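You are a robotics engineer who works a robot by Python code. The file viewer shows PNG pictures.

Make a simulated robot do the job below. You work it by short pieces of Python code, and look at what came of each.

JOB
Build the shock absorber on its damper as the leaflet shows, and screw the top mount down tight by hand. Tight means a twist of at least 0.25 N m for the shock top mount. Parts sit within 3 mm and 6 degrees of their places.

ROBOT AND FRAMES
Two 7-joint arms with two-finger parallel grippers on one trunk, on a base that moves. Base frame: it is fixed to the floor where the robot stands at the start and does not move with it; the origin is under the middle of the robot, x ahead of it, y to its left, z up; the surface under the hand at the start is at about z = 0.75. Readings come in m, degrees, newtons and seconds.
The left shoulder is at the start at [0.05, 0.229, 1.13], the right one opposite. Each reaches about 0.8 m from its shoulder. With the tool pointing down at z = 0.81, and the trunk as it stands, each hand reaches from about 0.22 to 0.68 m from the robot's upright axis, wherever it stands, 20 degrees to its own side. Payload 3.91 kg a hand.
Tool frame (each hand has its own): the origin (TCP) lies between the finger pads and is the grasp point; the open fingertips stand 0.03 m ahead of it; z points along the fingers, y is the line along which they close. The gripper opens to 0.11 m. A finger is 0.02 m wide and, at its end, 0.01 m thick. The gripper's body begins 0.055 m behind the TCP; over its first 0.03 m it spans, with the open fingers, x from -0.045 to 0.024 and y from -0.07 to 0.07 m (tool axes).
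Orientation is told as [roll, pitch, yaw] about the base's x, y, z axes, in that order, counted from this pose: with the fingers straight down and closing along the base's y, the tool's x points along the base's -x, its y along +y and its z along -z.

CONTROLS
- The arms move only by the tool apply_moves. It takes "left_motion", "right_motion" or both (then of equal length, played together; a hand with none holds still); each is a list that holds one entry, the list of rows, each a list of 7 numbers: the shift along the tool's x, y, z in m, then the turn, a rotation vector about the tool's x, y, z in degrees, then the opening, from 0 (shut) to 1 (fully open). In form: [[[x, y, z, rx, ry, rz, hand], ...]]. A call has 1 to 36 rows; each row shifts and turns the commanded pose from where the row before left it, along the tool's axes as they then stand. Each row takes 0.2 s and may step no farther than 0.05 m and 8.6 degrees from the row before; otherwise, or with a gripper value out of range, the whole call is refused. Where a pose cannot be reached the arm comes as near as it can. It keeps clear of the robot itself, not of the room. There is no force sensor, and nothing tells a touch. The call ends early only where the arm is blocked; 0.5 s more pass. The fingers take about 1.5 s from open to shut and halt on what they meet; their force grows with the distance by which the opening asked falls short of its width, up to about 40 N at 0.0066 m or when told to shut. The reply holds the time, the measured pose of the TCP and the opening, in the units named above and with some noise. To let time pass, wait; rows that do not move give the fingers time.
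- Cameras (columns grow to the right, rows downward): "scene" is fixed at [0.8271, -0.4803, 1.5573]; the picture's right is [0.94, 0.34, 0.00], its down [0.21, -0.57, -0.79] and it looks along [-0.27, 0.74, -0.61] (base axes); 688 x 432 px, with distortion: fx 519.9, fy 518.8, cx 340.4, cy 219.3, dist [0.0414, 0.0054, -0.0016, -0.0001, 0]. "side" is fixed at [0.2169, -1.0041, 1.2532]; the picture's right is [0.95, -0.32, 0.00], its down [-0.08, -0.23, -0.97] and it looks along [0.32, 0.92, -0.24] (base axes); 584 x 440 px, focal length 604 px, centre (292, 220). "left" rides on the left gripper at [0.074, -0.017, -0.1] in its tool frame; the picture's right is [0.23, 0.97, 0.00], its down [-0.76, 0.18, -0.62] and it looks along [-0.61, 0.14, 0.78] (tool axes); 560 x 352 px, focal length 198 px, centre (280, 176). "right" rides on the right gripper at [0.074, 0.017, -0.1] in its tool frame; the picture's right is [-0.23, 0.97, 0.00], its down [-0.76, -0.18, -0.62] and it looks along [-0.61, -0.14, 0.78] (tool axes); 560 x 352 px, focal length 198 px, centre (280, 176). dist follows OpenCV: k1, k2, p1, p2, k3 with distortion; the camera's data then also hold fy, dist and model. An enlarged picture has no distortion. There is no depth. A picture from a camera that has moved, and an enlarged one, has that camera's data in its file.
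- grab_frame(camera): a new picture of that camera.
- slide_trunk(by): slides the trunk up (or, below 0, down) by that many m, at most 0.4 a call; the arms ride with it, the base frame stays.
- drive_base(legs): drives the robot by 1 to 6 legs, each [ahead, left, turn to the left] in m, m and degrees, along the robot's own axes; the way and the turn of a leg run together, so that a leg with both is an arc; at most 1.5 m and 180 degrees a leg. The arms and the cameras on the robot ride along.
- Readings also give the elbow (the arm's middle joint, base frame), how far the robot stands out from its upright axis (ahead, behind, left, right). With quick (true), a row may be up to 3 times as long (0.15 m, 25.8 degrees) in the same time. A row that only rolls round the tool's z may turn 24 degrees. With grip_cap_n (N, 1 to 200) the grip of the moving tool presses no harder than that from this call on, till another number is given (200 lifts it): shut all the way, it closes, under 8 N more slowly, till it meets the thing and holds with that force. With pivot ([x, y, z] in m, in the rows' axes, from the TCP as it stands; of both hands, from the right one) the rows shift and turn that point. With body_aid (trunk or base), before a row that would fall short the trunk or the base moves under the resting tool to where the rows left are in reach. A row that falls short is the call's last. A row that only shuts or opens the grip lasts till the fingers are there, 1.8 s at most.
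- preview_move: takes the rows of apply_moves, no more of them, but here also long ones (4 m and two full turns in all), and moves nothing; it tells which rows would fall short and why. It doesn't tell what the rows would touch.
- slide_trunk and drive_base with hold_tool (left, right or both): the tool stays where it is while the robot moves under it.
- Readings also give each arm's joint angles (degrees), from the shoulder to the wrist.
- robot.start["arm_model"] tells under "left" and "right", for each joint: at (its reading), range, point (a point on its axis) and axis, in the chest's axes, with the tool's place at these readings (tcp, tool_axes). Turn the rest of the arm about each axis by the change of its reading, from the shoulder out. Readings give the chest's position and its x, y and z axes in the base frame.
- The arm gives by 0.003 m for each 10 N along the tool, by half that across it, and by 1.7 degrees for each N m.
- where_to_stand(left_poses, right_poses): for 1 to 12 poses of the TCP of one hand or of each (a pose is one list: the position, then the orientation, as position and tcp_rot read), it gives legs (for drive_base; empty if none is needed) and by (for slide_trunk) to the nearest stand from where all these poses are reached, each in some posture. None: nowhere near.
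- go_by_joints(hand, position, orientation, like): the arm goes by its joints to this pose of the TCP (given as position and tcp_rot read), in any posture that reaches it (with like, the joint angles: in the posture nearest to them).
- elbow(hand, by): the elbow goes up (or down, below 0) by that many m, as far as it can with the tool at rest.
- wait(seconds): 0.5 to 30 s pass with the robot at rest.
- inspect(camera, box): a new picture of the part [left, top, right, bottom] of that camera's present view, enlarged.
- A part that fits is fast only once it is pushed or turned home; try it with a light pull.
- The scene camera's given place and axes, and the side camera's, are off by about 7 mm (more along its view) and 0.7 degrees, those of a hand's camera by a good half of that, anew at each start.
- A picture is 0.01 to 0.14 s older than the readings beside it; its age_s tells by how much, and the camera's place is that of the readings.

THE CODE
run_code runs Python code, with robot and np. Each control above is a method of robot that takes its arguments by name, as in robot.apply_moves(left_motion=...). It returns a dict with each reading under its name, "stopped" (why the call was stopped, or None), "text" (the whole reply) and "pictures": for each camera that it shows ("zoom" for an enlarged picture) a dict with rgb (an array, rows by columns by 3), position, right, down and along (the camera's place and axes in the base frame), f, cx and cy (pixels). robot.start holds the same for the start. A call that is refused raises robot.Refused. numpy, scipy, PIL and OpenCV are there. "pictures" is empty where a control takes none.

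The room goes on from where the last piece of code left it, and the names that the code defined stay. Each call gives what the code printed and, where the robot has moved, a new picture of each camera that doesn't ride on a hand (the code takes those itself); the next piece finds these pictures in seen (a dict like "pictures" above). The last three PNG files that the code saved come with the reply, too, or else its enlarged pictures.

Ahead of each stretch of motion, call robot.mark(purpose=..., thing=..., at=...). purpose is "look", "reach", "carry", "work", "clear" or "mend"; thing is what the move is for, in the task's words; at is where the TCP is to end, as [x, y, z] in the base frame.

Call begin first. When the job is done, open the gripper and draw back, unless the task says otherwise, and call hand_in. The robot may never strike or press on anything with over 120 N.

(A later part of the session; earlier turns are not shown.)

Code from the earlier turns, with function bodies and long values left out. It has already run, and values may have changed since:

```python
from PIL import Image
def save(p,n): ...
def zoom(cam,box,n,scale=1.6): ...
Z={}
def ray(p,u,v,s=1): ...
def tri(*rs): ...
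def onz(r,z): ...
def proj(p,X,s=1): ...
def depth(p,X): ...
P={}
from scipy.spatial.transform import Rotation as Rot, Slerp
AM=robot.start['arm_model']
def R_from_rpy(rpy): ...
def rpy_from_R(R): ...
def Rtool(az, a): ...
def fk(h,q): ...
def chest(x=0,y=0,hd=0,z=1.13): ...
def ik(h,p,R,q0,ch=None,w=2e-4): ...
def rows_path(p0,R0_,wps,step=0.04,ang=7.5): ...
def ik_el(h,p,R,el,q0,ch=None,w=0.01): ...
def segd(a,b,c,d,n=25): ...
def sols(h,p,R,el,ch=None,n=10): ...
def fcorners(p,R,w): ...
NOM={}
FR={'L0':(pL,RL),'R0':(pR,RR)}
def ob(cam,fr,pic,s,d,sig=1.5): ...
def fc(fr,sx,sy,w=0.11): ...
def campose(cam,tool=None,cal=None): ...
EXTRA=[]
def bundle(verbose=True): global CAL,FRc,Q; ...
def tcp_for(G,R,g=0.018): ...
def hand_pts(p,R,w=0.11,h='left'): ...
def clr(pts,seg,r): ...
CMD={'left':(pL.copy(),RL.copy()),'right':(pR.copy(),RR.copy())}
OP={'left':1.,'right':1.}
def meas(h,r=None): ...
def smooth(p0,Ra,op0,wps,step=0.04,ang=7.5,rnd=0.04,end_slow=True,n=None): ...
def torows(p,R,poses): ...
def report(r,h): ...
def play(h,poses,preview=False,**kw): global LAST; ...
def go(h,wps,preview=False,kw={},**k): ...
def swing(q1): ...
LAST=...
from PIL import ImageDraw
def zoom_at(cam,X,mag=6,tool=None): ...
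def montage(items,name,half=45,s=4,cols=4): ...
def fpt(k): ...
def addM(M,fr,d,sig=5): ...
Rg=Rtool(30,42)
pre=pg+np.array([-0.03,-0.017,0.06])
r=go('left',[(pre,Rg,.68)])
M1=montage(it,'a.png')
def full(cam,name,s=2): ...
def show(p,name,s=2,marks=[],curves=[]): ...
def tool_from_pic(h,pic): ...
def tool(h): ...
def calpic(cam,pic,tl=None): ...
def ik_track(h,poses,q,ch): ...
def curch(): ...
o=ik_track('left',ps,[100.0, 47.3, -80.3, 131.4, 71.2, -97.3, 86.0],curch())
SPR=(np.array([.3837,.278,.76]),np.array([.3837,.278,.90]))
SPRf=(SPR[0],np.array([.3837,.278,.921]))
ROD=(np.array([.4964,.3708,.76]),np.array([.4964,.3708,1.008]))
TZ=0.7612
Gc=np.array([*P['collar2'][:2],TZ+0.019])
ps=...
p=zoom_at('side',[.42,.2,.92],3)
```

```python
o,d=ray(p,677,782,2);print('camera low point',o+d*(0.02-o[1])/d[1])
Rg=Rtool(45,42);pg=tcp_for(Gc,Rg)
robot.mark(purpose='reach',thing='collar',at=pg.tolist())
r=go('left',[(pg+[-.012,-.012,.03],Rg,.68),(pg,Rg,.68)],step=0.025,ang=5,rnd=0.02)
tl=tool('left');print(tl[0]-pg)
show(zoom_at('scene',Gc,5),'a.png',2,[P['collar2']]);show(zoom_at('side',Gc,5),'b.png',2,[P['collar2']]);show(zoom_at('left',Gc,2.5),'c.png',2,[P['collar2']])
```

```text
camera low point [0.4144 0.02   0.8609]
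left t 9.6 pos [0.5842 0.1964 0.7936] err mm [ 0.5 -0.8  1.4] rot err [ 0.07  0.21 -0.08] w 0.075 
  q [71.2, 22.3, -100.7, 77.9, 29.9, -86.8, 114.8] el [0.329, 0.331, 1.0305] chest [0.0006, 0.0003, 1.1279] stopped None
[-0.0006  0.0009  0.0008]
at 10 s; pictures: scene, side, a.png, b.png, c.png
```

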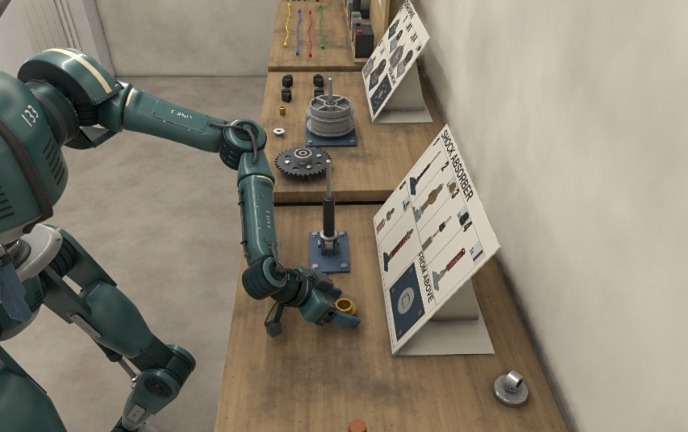

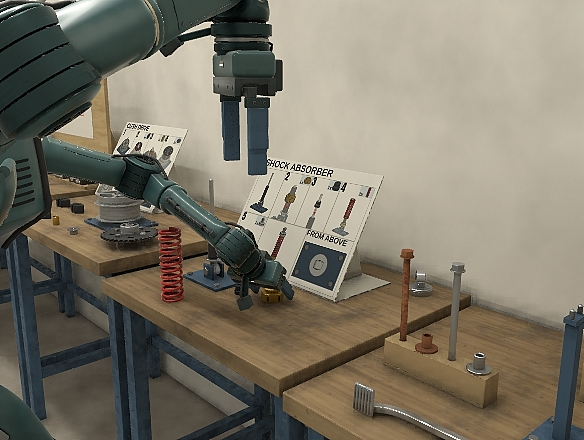

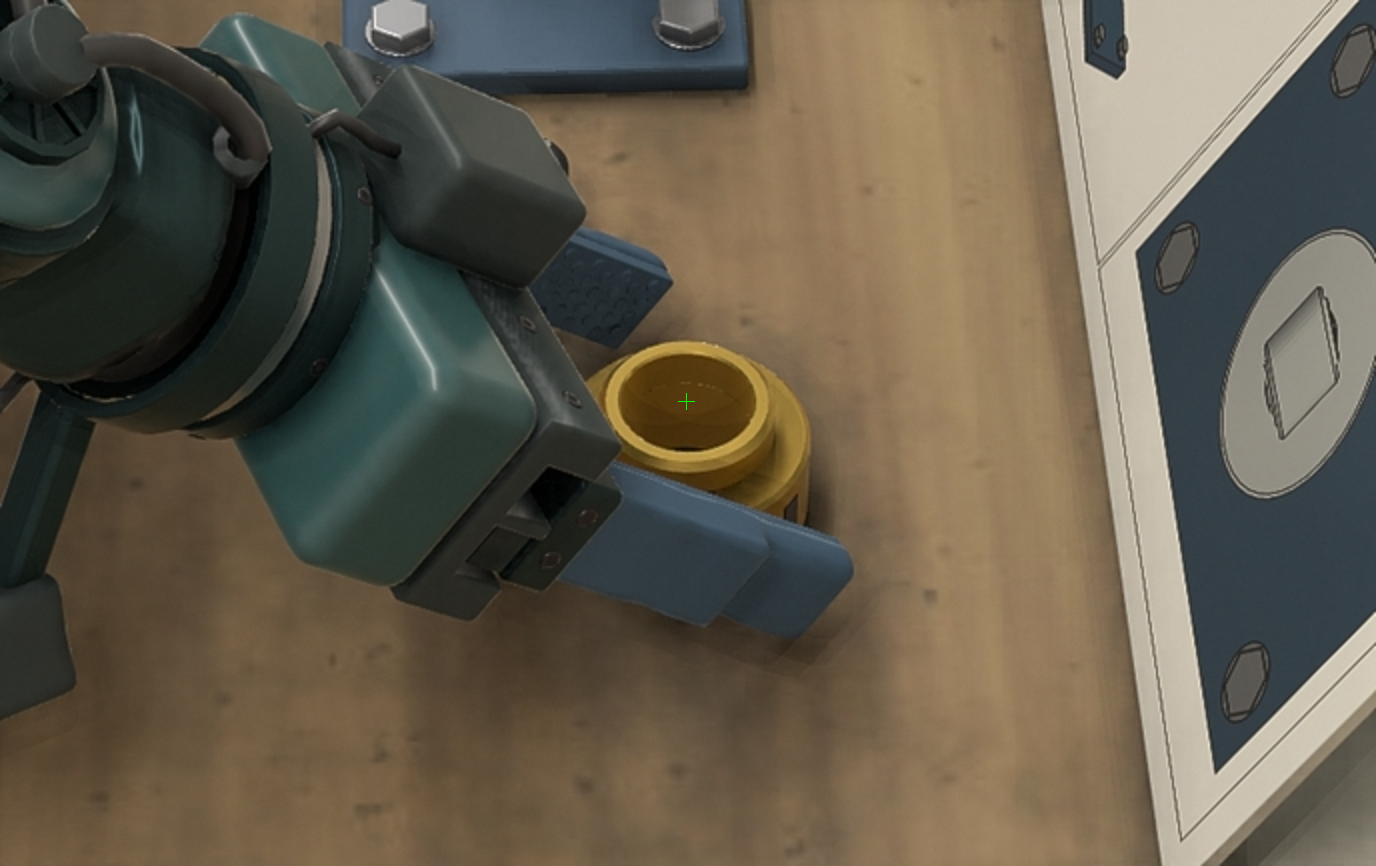

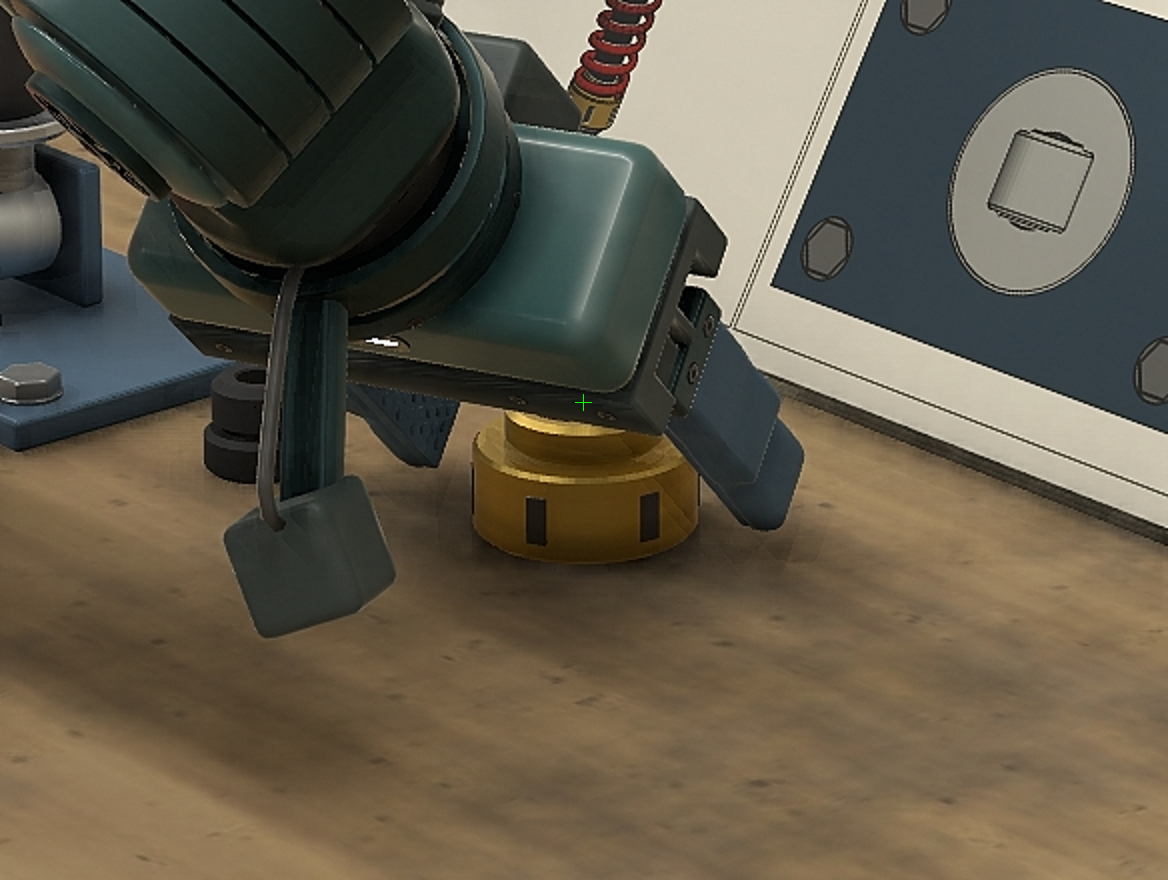

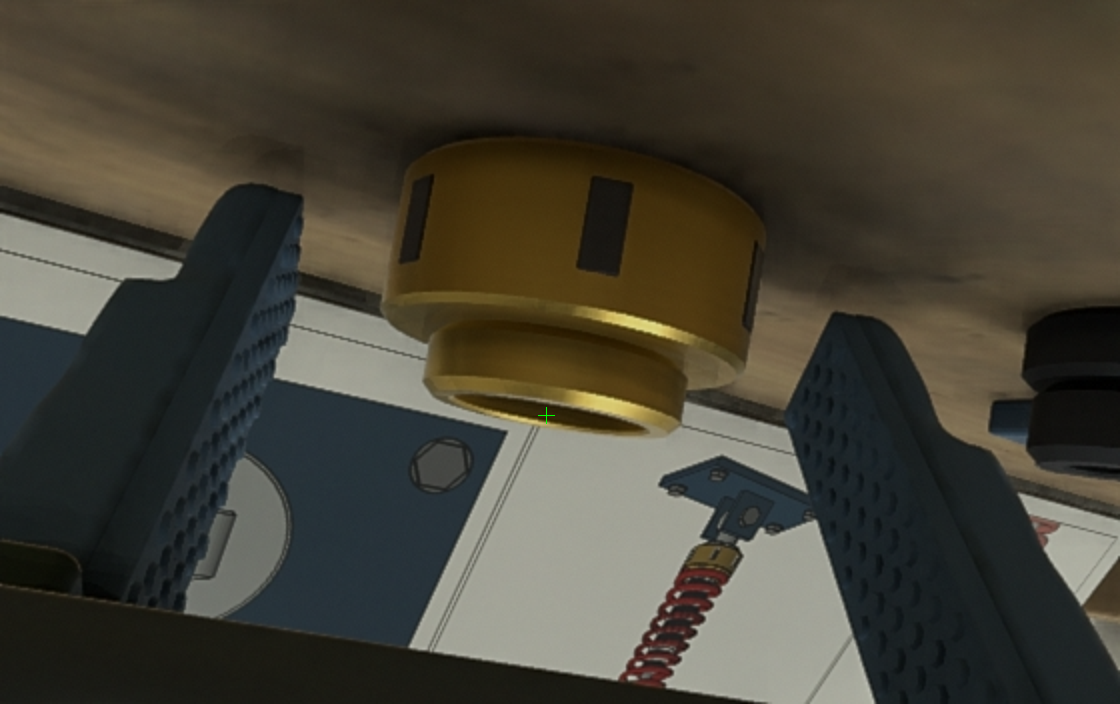

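```python
FR['L3']=(CMD['left'][0]+[0,0,.0005],CMD['left'][1]);z3=zoom_at('left',Gc,2.5);ob('left','L3',z3,2,{'collar2':(552,414)},2)
Rp=Rtool(-22,42);rod=P['rod_top'].copy()
Gh=np.array([rod[0],rod[1],rod[2]+0.019+0.02])
wps=[(pg+[0,0,.10],Rtool(40,42),0),(tcp_for([.565,.265,1.05],Rtool(8,42)),Rtool(8,42),0),(tcp_for(Gh+[0,0,.008],Rp),Rp,0),(tcp_for(Gh,Rp),Rp,0)]
ps=smooth(*CMD['left'],0,wps,rnd=0.05)
def check(h,ps,w,obst=None):
    o=ik_track(h,ps,LAST[h+'_joint angles'],curch())
    for (p,R,_),(q,e,pts) in zip(ps,o):
        hp=hand_pts(p,R,w,h)
        print(p.round(3),q.round(0),'e%.4f'%e,'el',pts[3].round(2),'hand: rod %.3f spr %.3f'%(clr(hp,ROD,.013),clr(hp,SPRf,.025)),'arm: rod %.3f spr %.3f'%(segd(pts[3],pts[5],*ROD),segd(pts[3],pts[5],*SPR)-.025))
ps2=ps+smooth(*ps[-1],[(ps[-1][0]-[0,0,.215],Rp,0)])
check('left',ps2,.05)
play('left',ps2,preview=True)
robot.mark(purpose='reach',thing='collar',at=pg.tolist())
r=play('left',[(*CMD['left'],0)],grip_cap_n=30)
show(zoom_at('left',Gc,2.5),'c.png',2,[P['collar2']])
```

```text
[0.584 0.197 0.815] [  73.   24. -100.   82.   31.  -88.  114.] e0.0000 el [0.33 0.34 1.04] hand: rod 0.137 spr 0.112 arm: rod 0.159 spr 0.083
[0.584 0.198 0.852] [ 77.  27. -99.  87.  33. -90. 111.] e0.0001 el [0.33 0.35 1.06] hand: rod 0.135 spr 0.108 arm: rod 0.157 spr 0.105
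[0.582 0.202 0.889] [ 81.  30. -98.  93.  35. -91. 107.] e0.0002 el [0.32 0.37 1.08] hand: rod 0.127 spr 0.101 arm: rod 0.159 spr 0.128
[0.577 0.21  0.924] [ 84.  35. -96.  99.  37. -90. 102.] e0.0000 el [0.31 0.39 1.1 ] hand: rod 0.114 spr 0.097 arm: rod 0.166 spr 0.151
[0.571 0.223 0.959] [ 88.  41. -95. 105.  39. -87.  95.] e0.0000 el [0.3  0.42 1.12] hand: rod 0.096 spr 0.104 arm: rod 0.177 spr 0.174
[0.565 0.236 0.993] [ 92.  47. -93. 109.  42. -84.  88.] e0.0000 el [0.28 0.44 1.13] hand: rod 0.086 spr 0.104 arm: rod 0.191 spr 0.199
[0.558 0.25  1.026] [ 95.  53. -91. 113.  47. -79.  78.] e0.0000 el [0.25 0.46 1.15] hand: rod 0.074 spr 0.114 arm: rod 0.207 spr 0.226
[0.548 0.268 1.05 ] [ 97.  59. -90. 115.  52. -74.  69.] e0.0000 el [0.23 0.49 1.15] hand: rod 0.072 spr 0.128 arm: rod 0.219 spr 0.247
[0.536 0.29  1.062] [ 99.  66. -88. 117.  58. -68.  57.] e0.0002 el [0.19 0.51 1.15] hand: rod 0.062 spr 0.140 arm: rod 0.223 spr 0.262
[0.52  0.316 1.064] [ 99.  74. -88. 118.  66. -61.  44.] e0.0000 el [0.15 0.52 1.14] hand: rod 0.045 spr 0.142 arm: rod 0.221 spr 0.271
[0.505 0.342 1.065] [ 99.  81. -87. 117.  76. -56.  28.] e0.0001 el [0.12 0.53 1.14] hand: rod 0.035 spr 0.148 arm: rod 0.226 spr 0.283
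[0.489 0.367 1.066] [ 99.  87. -87. 115.  88. -53.  11.] e0.0000 el [0.09 0.54 1.13] hand: rod 0.036 spr 0.150 arm: rod 0.236 spr 0.299
[0.484 0.376 1.059] [ 98.  88. -87. 114.  91. -52.   5.] e0.0001 el [0.08 0.54 1.13] hand: rod 0.034 spr 0.143 arm: rod 0.236 spr 0.300
[0.484 0.376 1.038] [ 96.  89. -89. 114.  90. -48.   5.] e0.0000 el [0.08 0.54 1.13] hand: rod 0.024 spr 0.128 arm: rod 0.220 spr 0.282
[0.484 0.376 1.003] [ 93.  89. -92. 115.  86. -42.   5.] e0.0002 el [0.07 0.54 1.13] hand: rod 0.024 spr 0.106 arm: rod 0.197 spr 0.252
[0.484 0.376 0.968] [ 89.  89. -96. 114.  83. -36.   6.] e0.0002 el [0.08 0.54 1.13] hand: rod 0.024 spr 0.079 arm: rod 0.177 spr 0.223
[0.484 0.376 0.932] [ 86.  88. -99. 113.  79. -30.   7.] e0.0000 el [0.08 0.54 1.12] hand: rod 0.015 spr 0.053 arm: rod 0.163 spr 0.196
[0.484 0.376 0.897] [  83.   86. -102.  111.   74.  -24.   10.] e0.0000 el [0.09 0.54 1.12] hand: rod 0.015 spr 0.043 arm: rod 0.155 spr 0.173
[0.484 0.376 0.862] [  79.   84. -105.  109.   68.  -19.   15.] e0.0000 el [0.1  0.54 1.11] hand: rod 0.015 spr 0.043 arm: rod 0.155 spr 0.153
[0.484 0.376 0.844] [  77.   82. -106.  107.   64.  -16.   18.] e0.0000 el [0.11 0.53 1.11] hand: rod 0.015 spr 0.043 arm: rod 0.155 spr 0.144
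20 every row is in reach
left t 10.8 pos [0.5841 0.1964 0.7935] err mm [ 0.4 -0.8  1.3] rot err [ 0.07  0.21 -0.08] w 0.0492 
  q [71.2, 22.4, -100.7, 78.0, 29.9, -86.8, 114.8] el [0.329, 0.331, 1.0305] chest [0.0005, 0.0003, 1.1279] stopped None
at 11 s; pictures: scene, side, c.png
```

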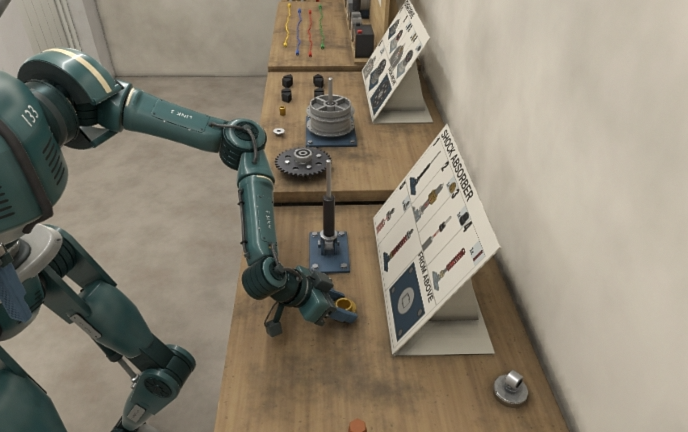

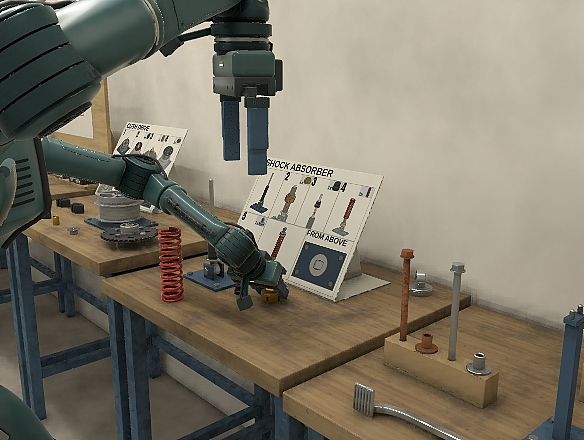

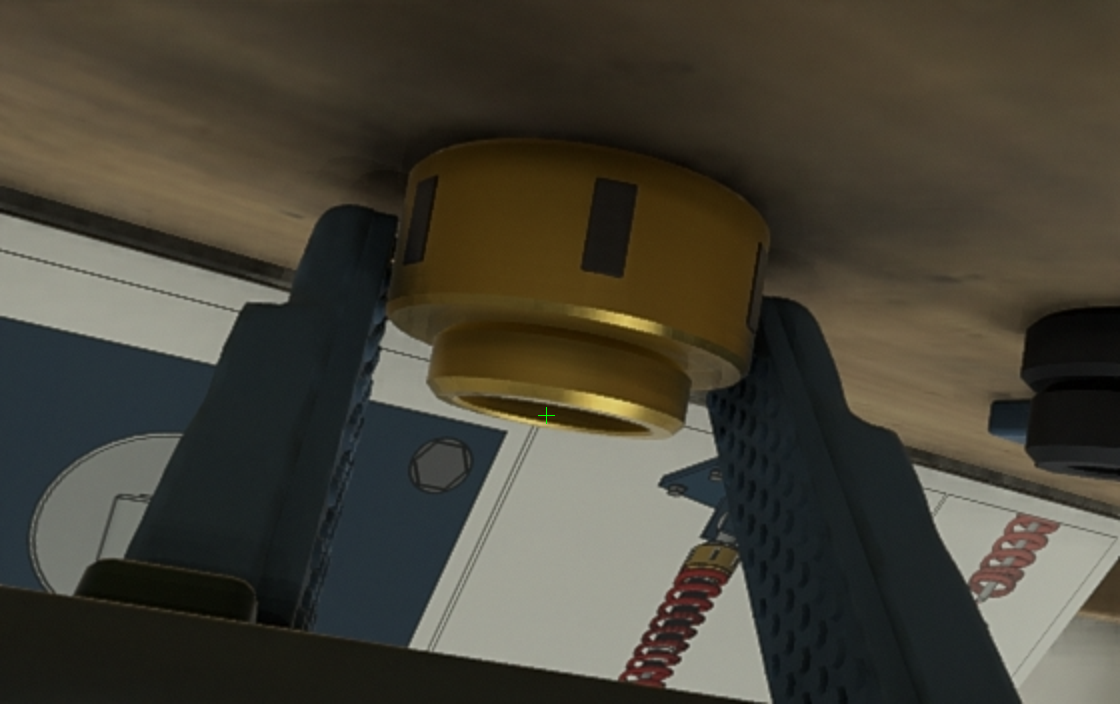

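```python
Z['grip_c']=zoom_at('left',Gc,3.5)
robot.mark(purpose='carry',thing='collar',at=tcp_for([rod[0],rod[1],0.83],Rp).tolist())
r=play('left',ps)
Gn=CMD['left'][0]+0.018*Rp[:,2]
Z['h1_c']=zoom_at('scene',Gn-[0,0,.02],6);Z['h1_s']=zoom_at('side',Gn-[0,0,.02],6);Z['h1_l']=zoom_at('left',Gn-[0,0,.02],2.2)
for k,n in(('h1_c','a.png'),('h1_s','b.png'),('h1_l','c.png')): show(Z[k],n,2,[rod,Gn+[0,0,.0088]])
```

```text
left t 13.8 pos [0.4837 0.3774 1.0614] err mm [-0.3  1.6  2.2] rot err [-0.26 -0.11  0.08] w 0.0492 
  q [94.6, 88.7, -83.8, 113.7, 91.3, -51.7, 4.5] el [0.0763, 0.5379, 1.1347] chest [0.0008, 0.0006, 1.1317] stopped None
at 14 s; pictures: scene, side, a.png, b.png, c.png
```

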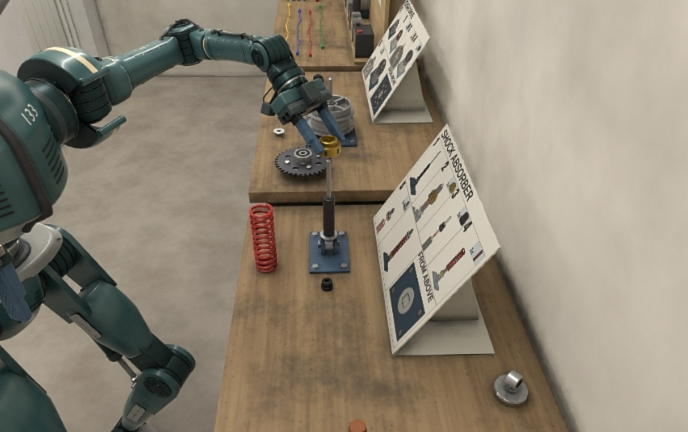

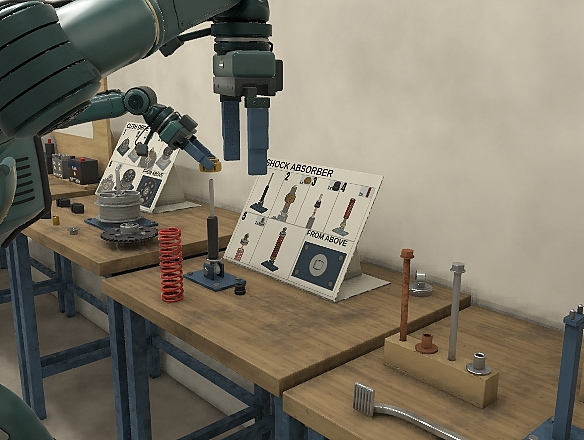

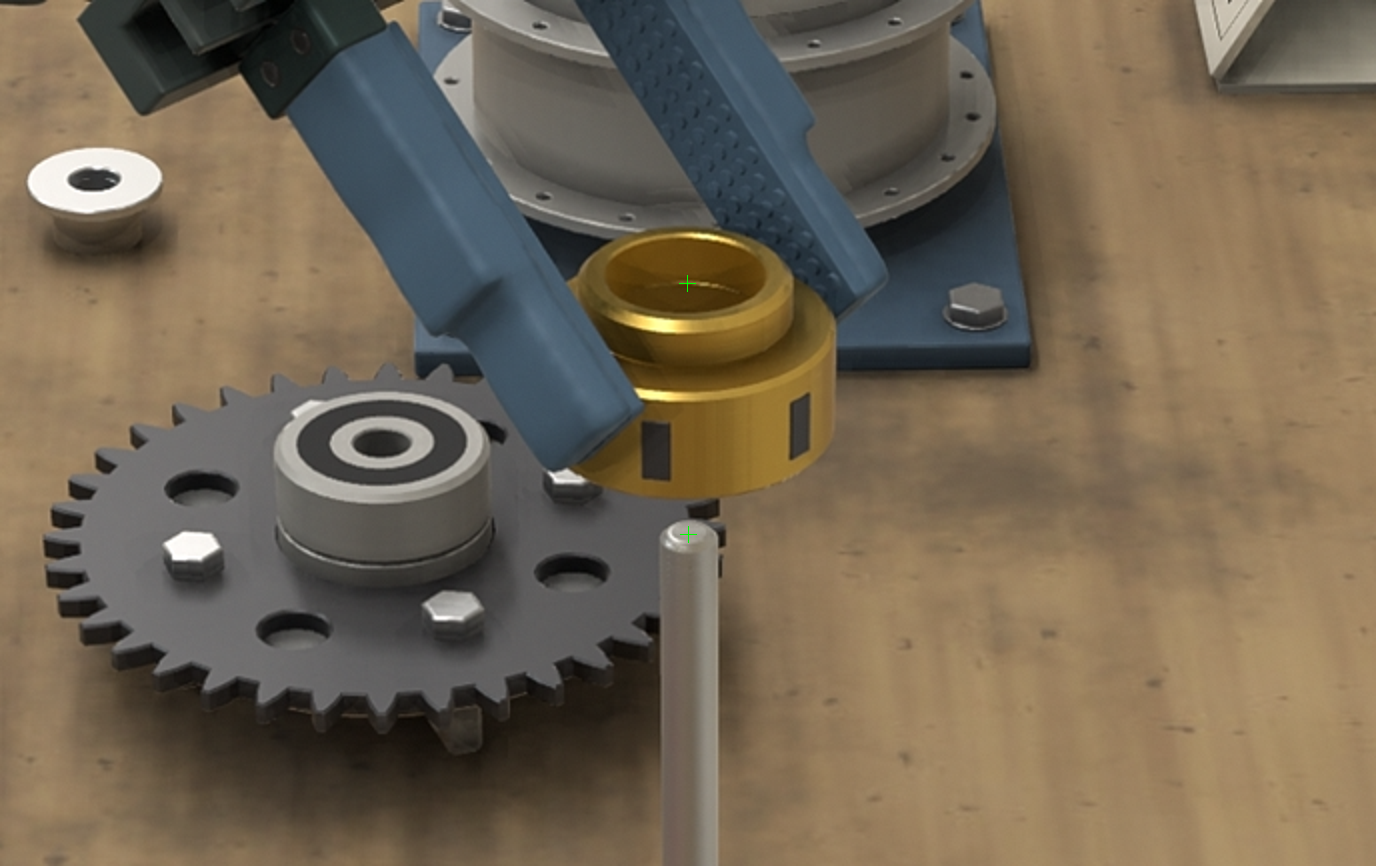

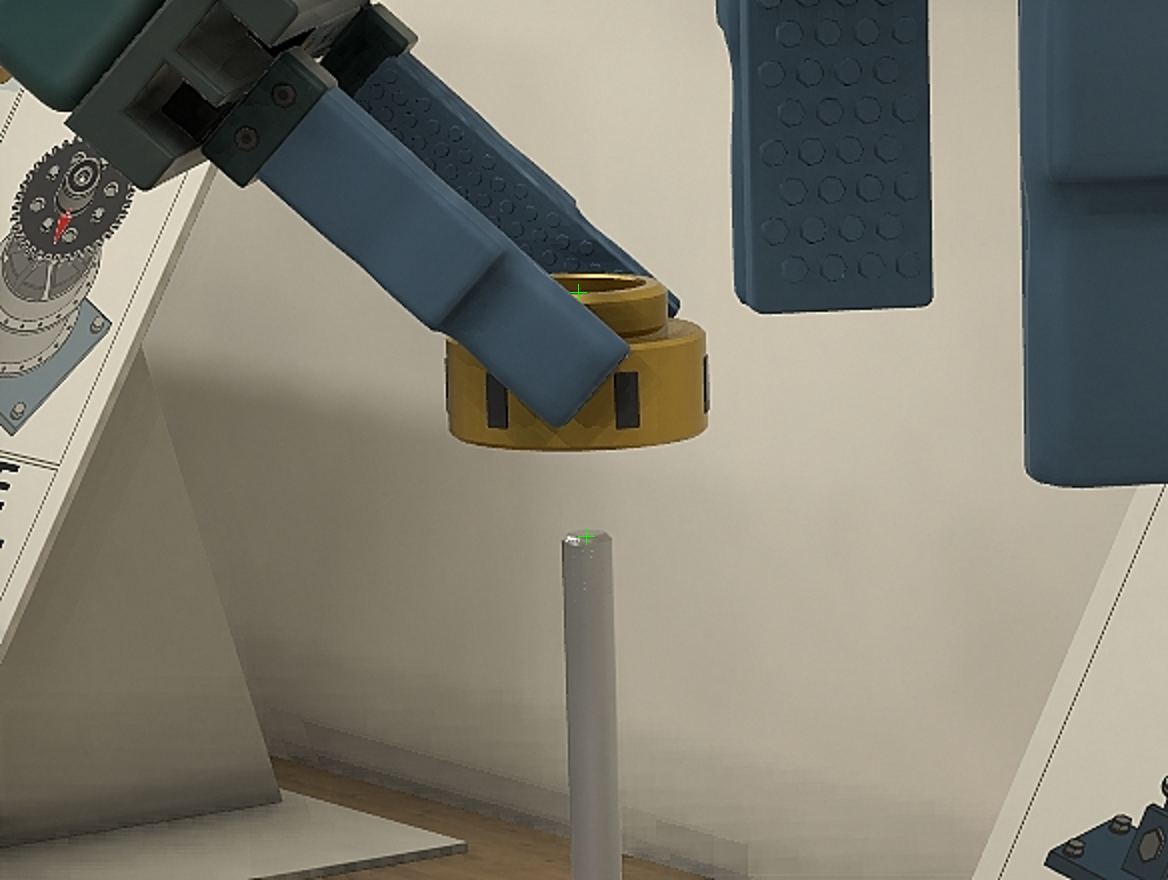

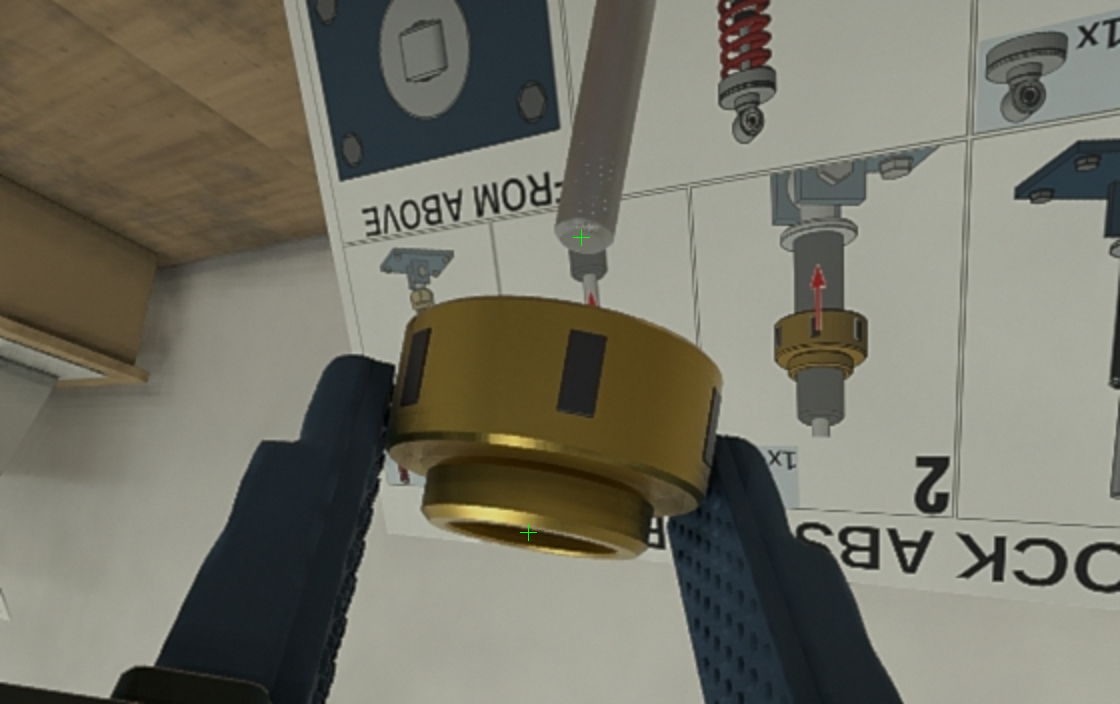

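```python
from scipy.ndimage import map_coordinates, gaussian_filter1d
def plane(p,c):
    d=np.array([c[0],c[1],0])-np.array([*p['position'][:2],0]);D=np.linalg.norm(d);d/=D
    return np.array([d[1],-d[0],0]),D   # lateral direction (to the viewer's right), distance
def rect(p,c,u,z):
    e,D=plane(p,c);U,Zz=np.meshgrid(u,z)
    X=np.array([c[0],c[1],0])+U[...,None]*e+Zz[...,None]*np.array([0,0,1.])
    uv=proj(p,X)-0.5
    return np.stack([map_coordinates(p['rgb'][...,k].astype(float),[uv[...,1],uv[...,0]],order=3,mode='nearest') for k in range(3)],-1)
def edges(p,c,r,z0,z1,win=0.0018,u0=0):
    e,D=plane(p,c);out=[]
    for sg in(-1,1):
        u=u0+sg*r+np.arange(-win,win,0.00003);I=rect(p,c,u,np.linspace(z0,z1,25))
        g=np.linalg.norm(gaussian_filter1d(I,5,axis=1,order=1),axis=2);g=np.median(g,0)
        i=np.argmax(g);out.append(u[i])
    a=[np.arctan(x/D) for x in out]
    return np.tan((a[0]+a[1])/2)*D,np.sin((a[1]-a[0])/2)*D,out
def rectshow(ps_,c,zlo,zhi,name,half=0.035,res=0.00014,lines=()):
    ims=[]
    for p in ps_:
        u=np.arange(-half,half,res);z=np.arange(zhi,zlo,-res)
        im=Image.fromarray(np.clip(rect(p,c,u,z),0,255).astype(np.uint8));d=ImageDraw.Draw(im)
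        for x in (0,)+tuple(lines):
            for sg in(-1,1):
                for y in range(0,len(z),12): d.line([(half+sg*x)/res,y,(half+sg*x)/res,y+3],fill=(0,255,0))
        for zz in np.arange(np.ceil(zlo*100)/100,zhi,.01): d.line([0,(zhi-zz)/res,10,(zhi-zz)/res],fill=(255,255,0));d.text((12,(zhi-zz)/res-5),'%.2f'%zz,fill=(255,255,0))
        ims.append(np.array(im))
    Image.fromarray(np.hstack(ims)).save(name)
PS=[Z['h1_c'],Z['h1_s'],Z['h1_l']]
rectshow(PS,rod,0.97,1.075,'a.png',lines=(.005,.025))
for p in PS:
    print('dir',plane(p,rod)[0],'rod',np.array(edges(p,rod,.005,.975,.985)[:2])*1000,np.array(edges(p,rod,.005,.995,1.004)[:2])*1000)
    for r_,z0,z1 in((.025,1.0305,1.034),(.025,1.036,1.046),(.0175,1.05,1.055)):
        a=edges(p,rod,r_,z0,z1);print('   ',r_,z0,np.array(a[:2])*1000,np.array(a[2])*1000)
print('body',[np.array(edges(p,rod,.013,.85,.9)[:2])*1000 for p in(zoom_at('scene',[*rod[:2],.88]),zoom_at('side',[*rod[:2],.88]))])
rectshow([Z['c2_c'],Z['c2_s'],Z['c2_l']],P['collar2'],.74,.81,'b.png',lines=(.0135,.0175,.025))
```

```text
dir [0.9297 0.3683 0.    ] rod [0.12   4.9699] [0.105  4.9849]
    0.025 1.0305 [-0.6445 24.6159] [-25.27  23.98]
    0.025 1.036 [ 0.5546 24.0466] [-23.5   24.61]
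    0.0175 1.05 [-0.1649 17.5717] [-17.74  17.41]
dir [ 0.9808 -0.1949  0.    ] rod [0.   4.82] [-0.015  4.835]
    0.025 1.0305 [-1.1696 24.6362] [-25.81  23.47]
    0.025 1.036 [-1.2146 24.7711] [-25.99  23.56]
    0.0175 1.05 [-0.3299 17.4386] [-17.77  17.11]
dir [-0.2357 -0.9718  0.    ] rod [-0.2547  4.742 ] [-0.2397  4.757 ]
    0.025 1.0305 [-0.7242 24.8304] [-26.02  24.52]
    0.025 1.036 [-0.8109 24.8871] [-26.17  24.49]
    0.0175 1.05 [-0.7518 17.6002] [-18.52  16.99]
body [array([ 0.    , 12.6988]), array([-0.315 , 12.7145])]
at 14 s; pictures: a.png, b.png
```

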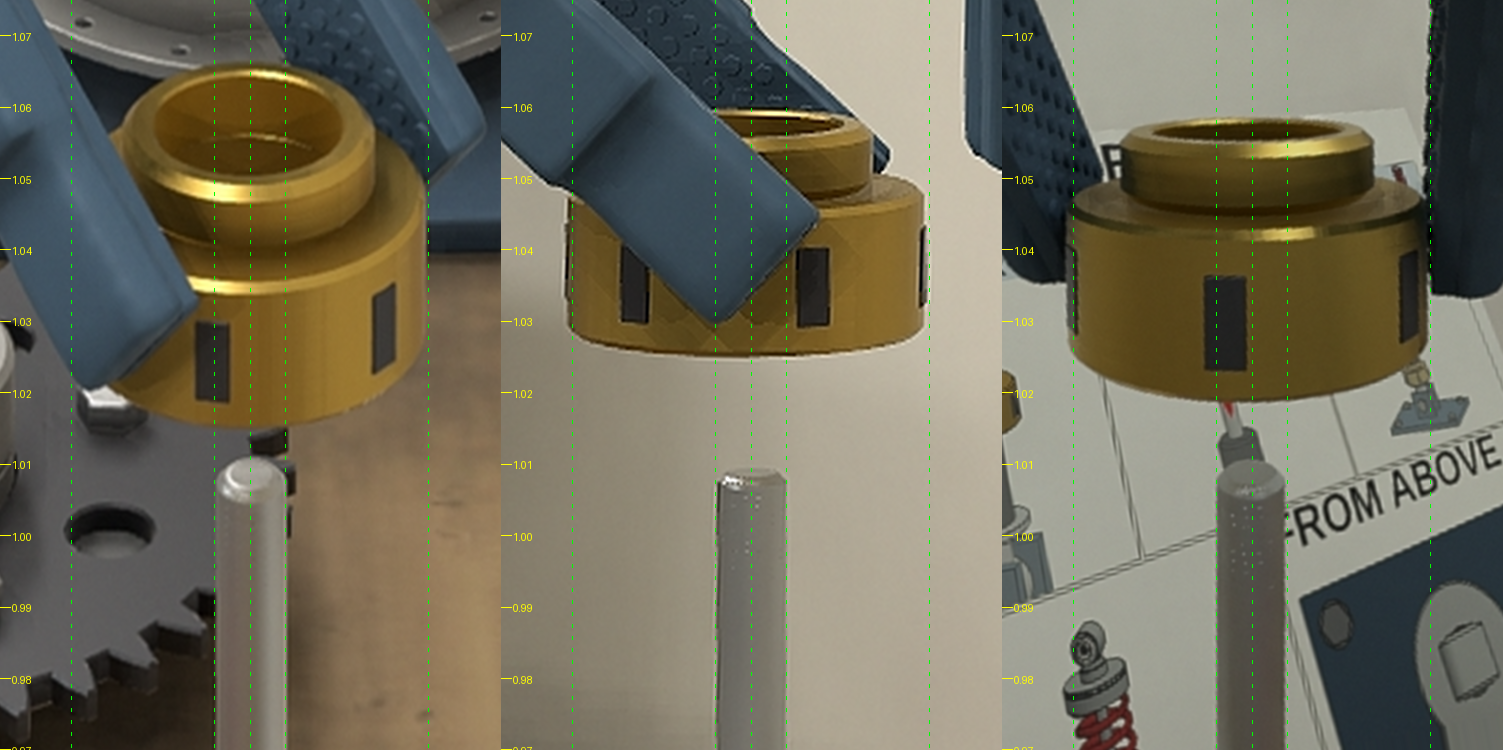

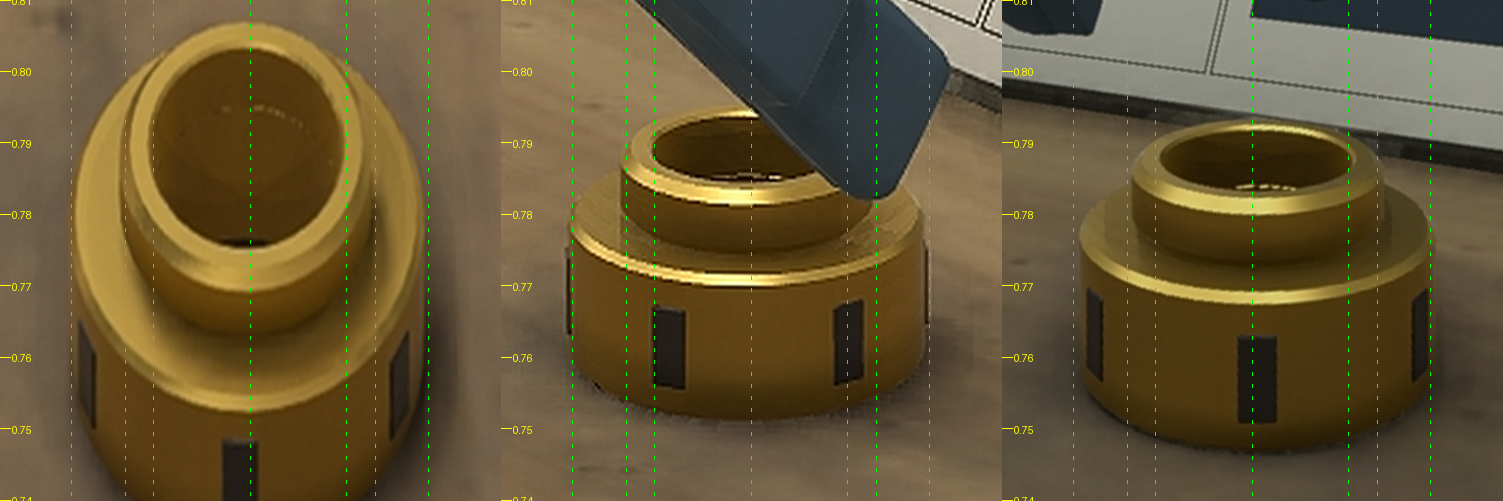

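```python
FR['L4']=(np.mean([tool('left')[0],meas('left')[0],CMD['left'][0]],0),CMD['left'][1]);ob('left','L4',Z['h1_l'],2,{'rod_top':(584,238)},1.5)
def nudge(h,d,op=None,step=0.03,**k):
    p,R=CMD[h];return go(h,[(p+np.array(d),R,OP[h] if op is None else op)],step=step,**k)
p,R=CMD['left'];d=np.array([.0008,-.0009,0])
r=go('left',[(p+d+[0,0,-.02],R,0),(p+d+[0,0,-.107],R,0)],step=0.025,rnd=.01)
def views(c,mags=(6,6,2.2),h='left'): return [zoom_at('scene',c,mags[0]),zoom_at('side',c,mags[1]),zoom_at(h,c,mags[2])]
PS=views([*rod[:2],.92])
rectshow(PS,rod,0.87,0.975,'a.png',lines=(.0127,.0248))
for p in PS:
    print('dir',plane(p,rod)[0],'body',np.array(edges(p,rod,.0127,.885,.90)[:2])*1000,'rod',np.array(edges(p,rod,.005,.96,.965)[:2])*1000)
    for r_,z0,z1 in((.025,.9235,.927),(.025,.929,.939),(.0175,.943,.948)):
        a=edges(p,rod,r_,z0,z1);print('   ',r_,z0,np.array(a[:2])*1000,np.array(a[2])*1000)
```

```text
left t 15.4 pos [0.4819 0.3765 0.9517] err mm [-2.9  1.6 -0.5] rot err [-0.14 -0.16  0.23] w 0.0492 
  q [81.9, 88.7, -91.7, 114.0, 80.7, -33.1, 6.9] el [0.0774, 0.5377, 1.1229] chest [0.0007, 0.0006, 1.1317] stopped None
dir [0.9297 0.3683 0.    ] body [ 0.075  12.4738] rod [0.105  4.9849]
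    0.025 0.9235 [ 0.1199 24.2414] [-24.13  24.37]
    0.025 0.929 [-0.7644 25.0654] [-25.84  24.31]
    0.0175 0.943 [-0.5548 17.7516] [-18.31  17.2 ]
dir [ 0.9808 -0.1949  0.    ] body [-0.285  12.8045] rod [-0.09  4.82]
    0.025 0.9235 [-1.0797 24.8161] [-25.9   23.74]
    0.025 0.929 [-0.8247 25.2809] [-26.11  24.46]
    0.0175 0.943 [-0.4199 17.7686] [-18.19  17.35]
dir [-0.2201 -0.9755  0.    ] body [ 0.8025 12.8498] rod [0.8389 4.7867]
    0.025 0.9235 [ 0.6964 24.2029] [-23.89  25.33]
    0.025 0.929 [ 1.1587 24.8002] [-24.04  26.44]
    0.0175 0.943 [ 1.3268 17.5257] [-16.33  19.03]
at 15 s; pictures: scene, side, a.png
```

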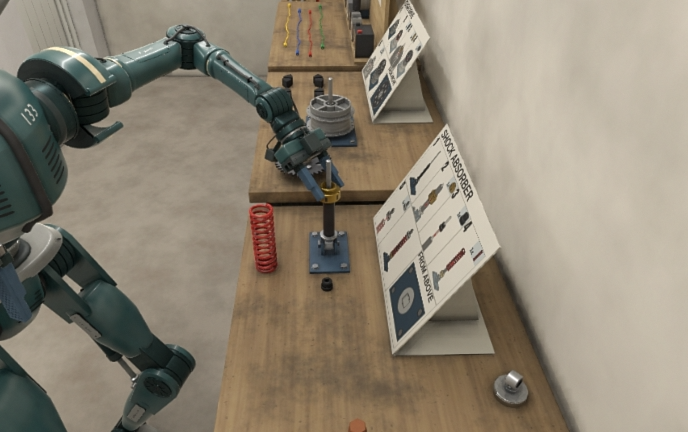

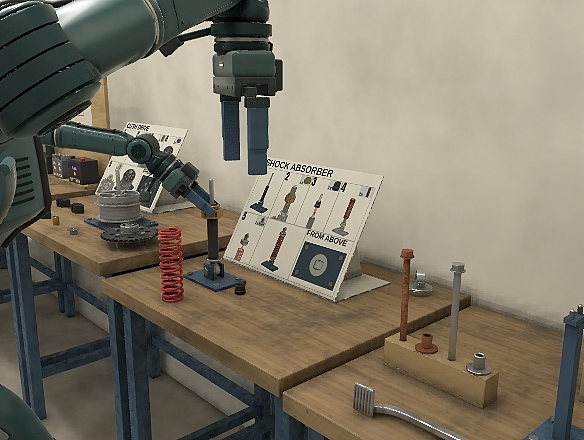

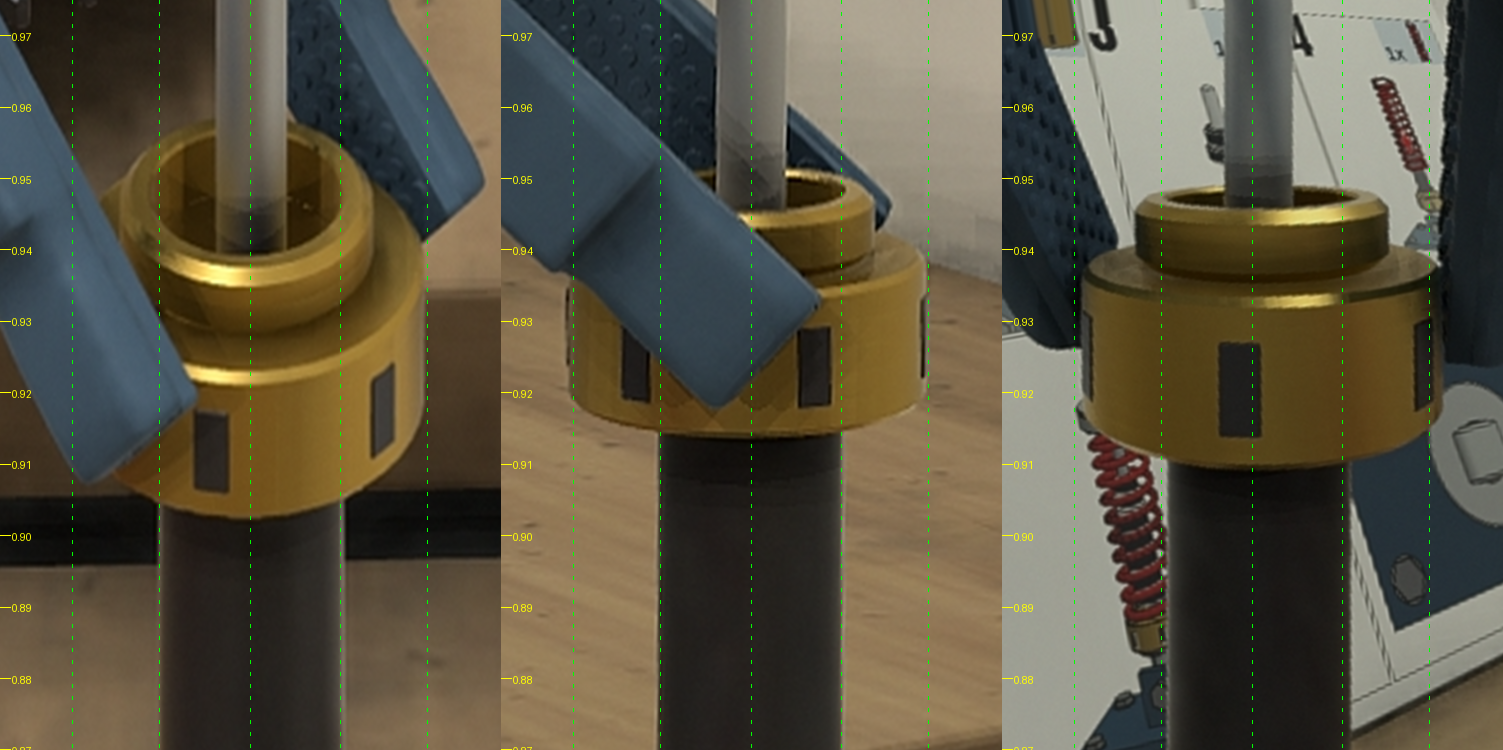

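```python
PS=[zoom_at('scene',[*rod[:2],.82]),zoom_at('side',[*rod[:2],.82]),zoom_at('left',[*rod[:2],.82],3)]
rectshow(PS,rod,0.78,0.85,'a.png',lines=(.0127,.02))
```

```text
at 15 s; pictures: a.png
```

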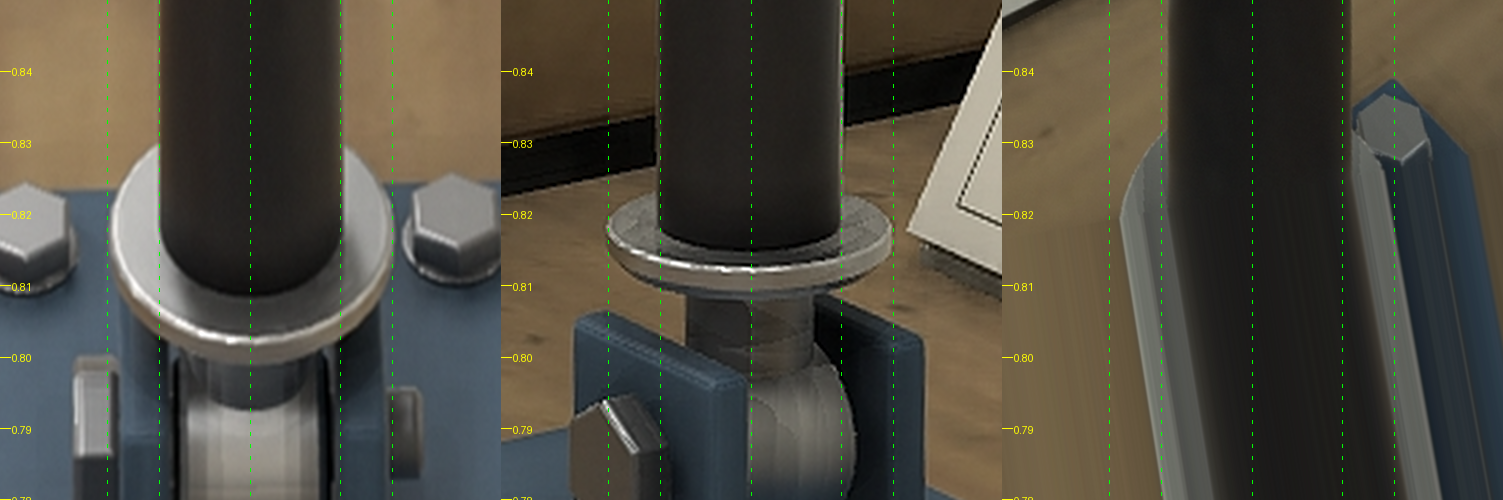

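```python
def slide(h,dxy,dzs,op=None,**kw):
    p,R=CMD[h];op=OP[h] if op is None else op
    return play(h,[(p+[dxy[0],dxy[1],-z],R,op) for z in np.cumsum(dzs)],**kw)
r=slide('left',(.0006,.00025),[.002,.004,.006,.01,.014,.016,.016,.014,.009,.005,.003])
PS=views([*rod[:2],.835])
rectshow(PS,rod,0.79,0.875,'a.png',lines=(.0127,.0248))
for p in PS:
    print('dir',plane(p,rod)[0],'body',np.array(edges(p,rod,.0127,.862,.872)[:2])*1000)
    for r_,z0,z1 in((.025,.829,.838),(.0175,.841,.846)):
        a=edges(p,rod,r_,z0,z1);print('   ',r_,z0,np.array(a[:2])*1000,np.array(a[2])*1000)
```

```text
left t 17.9 pos [0.4842 0.3764 0.8534] err mm [-1.2  1.3  0.2] rot err [-0.03  0.12  0.33] w 0.0492 
  q [70.4, 83.0, -97.3, 107.6, 65.8, -17.9, 16.3] el [0.1031, 0.5354, 1.1089] chest [0.0007, 0.0007, 1.1317] stopped None
dir [0.9297 0.3683 0.    ] body [ 0.3449 12.9237]
    0.025 0.829 [-0.4946 25.0954] [-25.6   24.61]
    0.0175 0.841 [ 0.     17.7666] [-17.77  17.77]
dir [ 0.9808 -0.1949  0.    ] body [-0.135  13.1344]
    0.025 0.829 [-0.15  24.936] [-25.09  24.79]
    0.0175 0.841 [-0.6449 17.7236] [-18.37  17.08]
dir [-0.2301 -0.9732  0.    ] body [-0.7729 12.5815]
    0.025 0.829 [-0.5213 24.4741] [-25.45  24.37]
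    0.0175 0.841 [-0.3832 17.376 ] [-17.92  17.14]
at 18 s; pictures: scene, side, a.png
```

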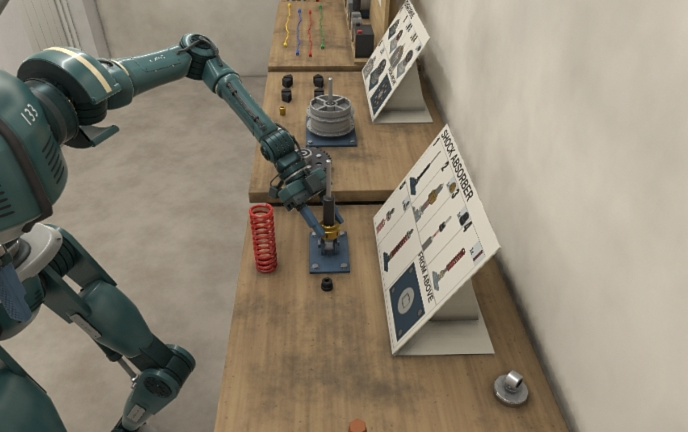

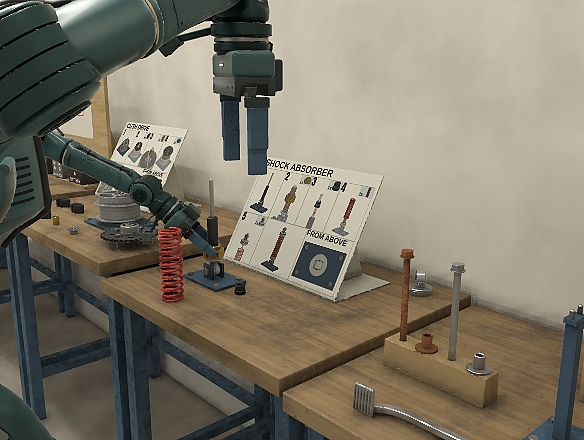

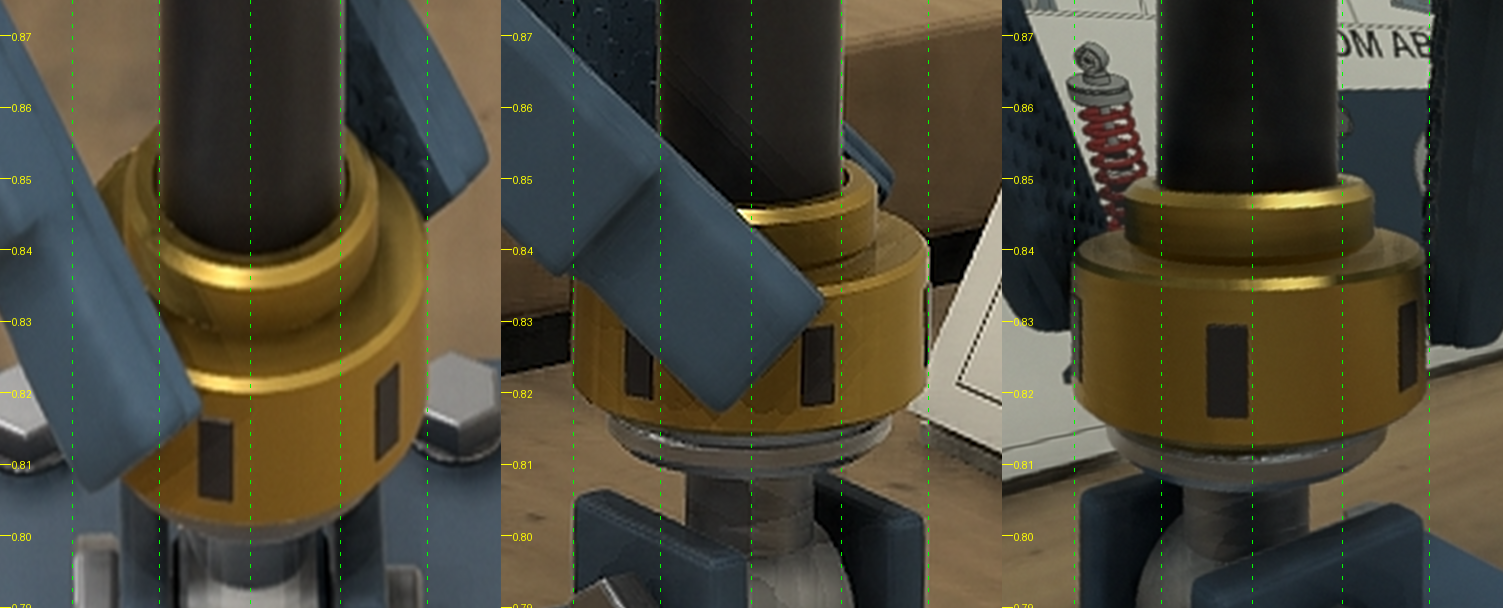

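```python
r=slide('left',(0,0),[.002,.002])
PS=views([*rod[:2],.835])
rectshow(PS,rod,0.79,0.875,'a.png',lines=(.0127,.0248))
Z['bp_c']=zoom_at('scene',P['bump_top']);Z['bp_s']=zoom_at('side',P['bump_top'])
rectshow([Z['bp_c'],Z['bp_s']],P['bump_top'],.745,.80,'b.png',half=.025,res=.00008,lines=(.0055,.011,.013))
```

```text
left t 18.6 pos [0.4844 0.3758 0.8513] err mm [-1.   0.7  2.1] rot err [-0.04 -0.09  0.2 ] w 0.0492 
  q [70.0, 82.8, -97.3, 107.3, 65.0, -17.5, 16.8] el [0.1036, 0.5334, 1.1077] chest [0.0005, 0.0006, 1.1318] stopped None
at 19 s; pictures: scene, side, a.png, b.png
```

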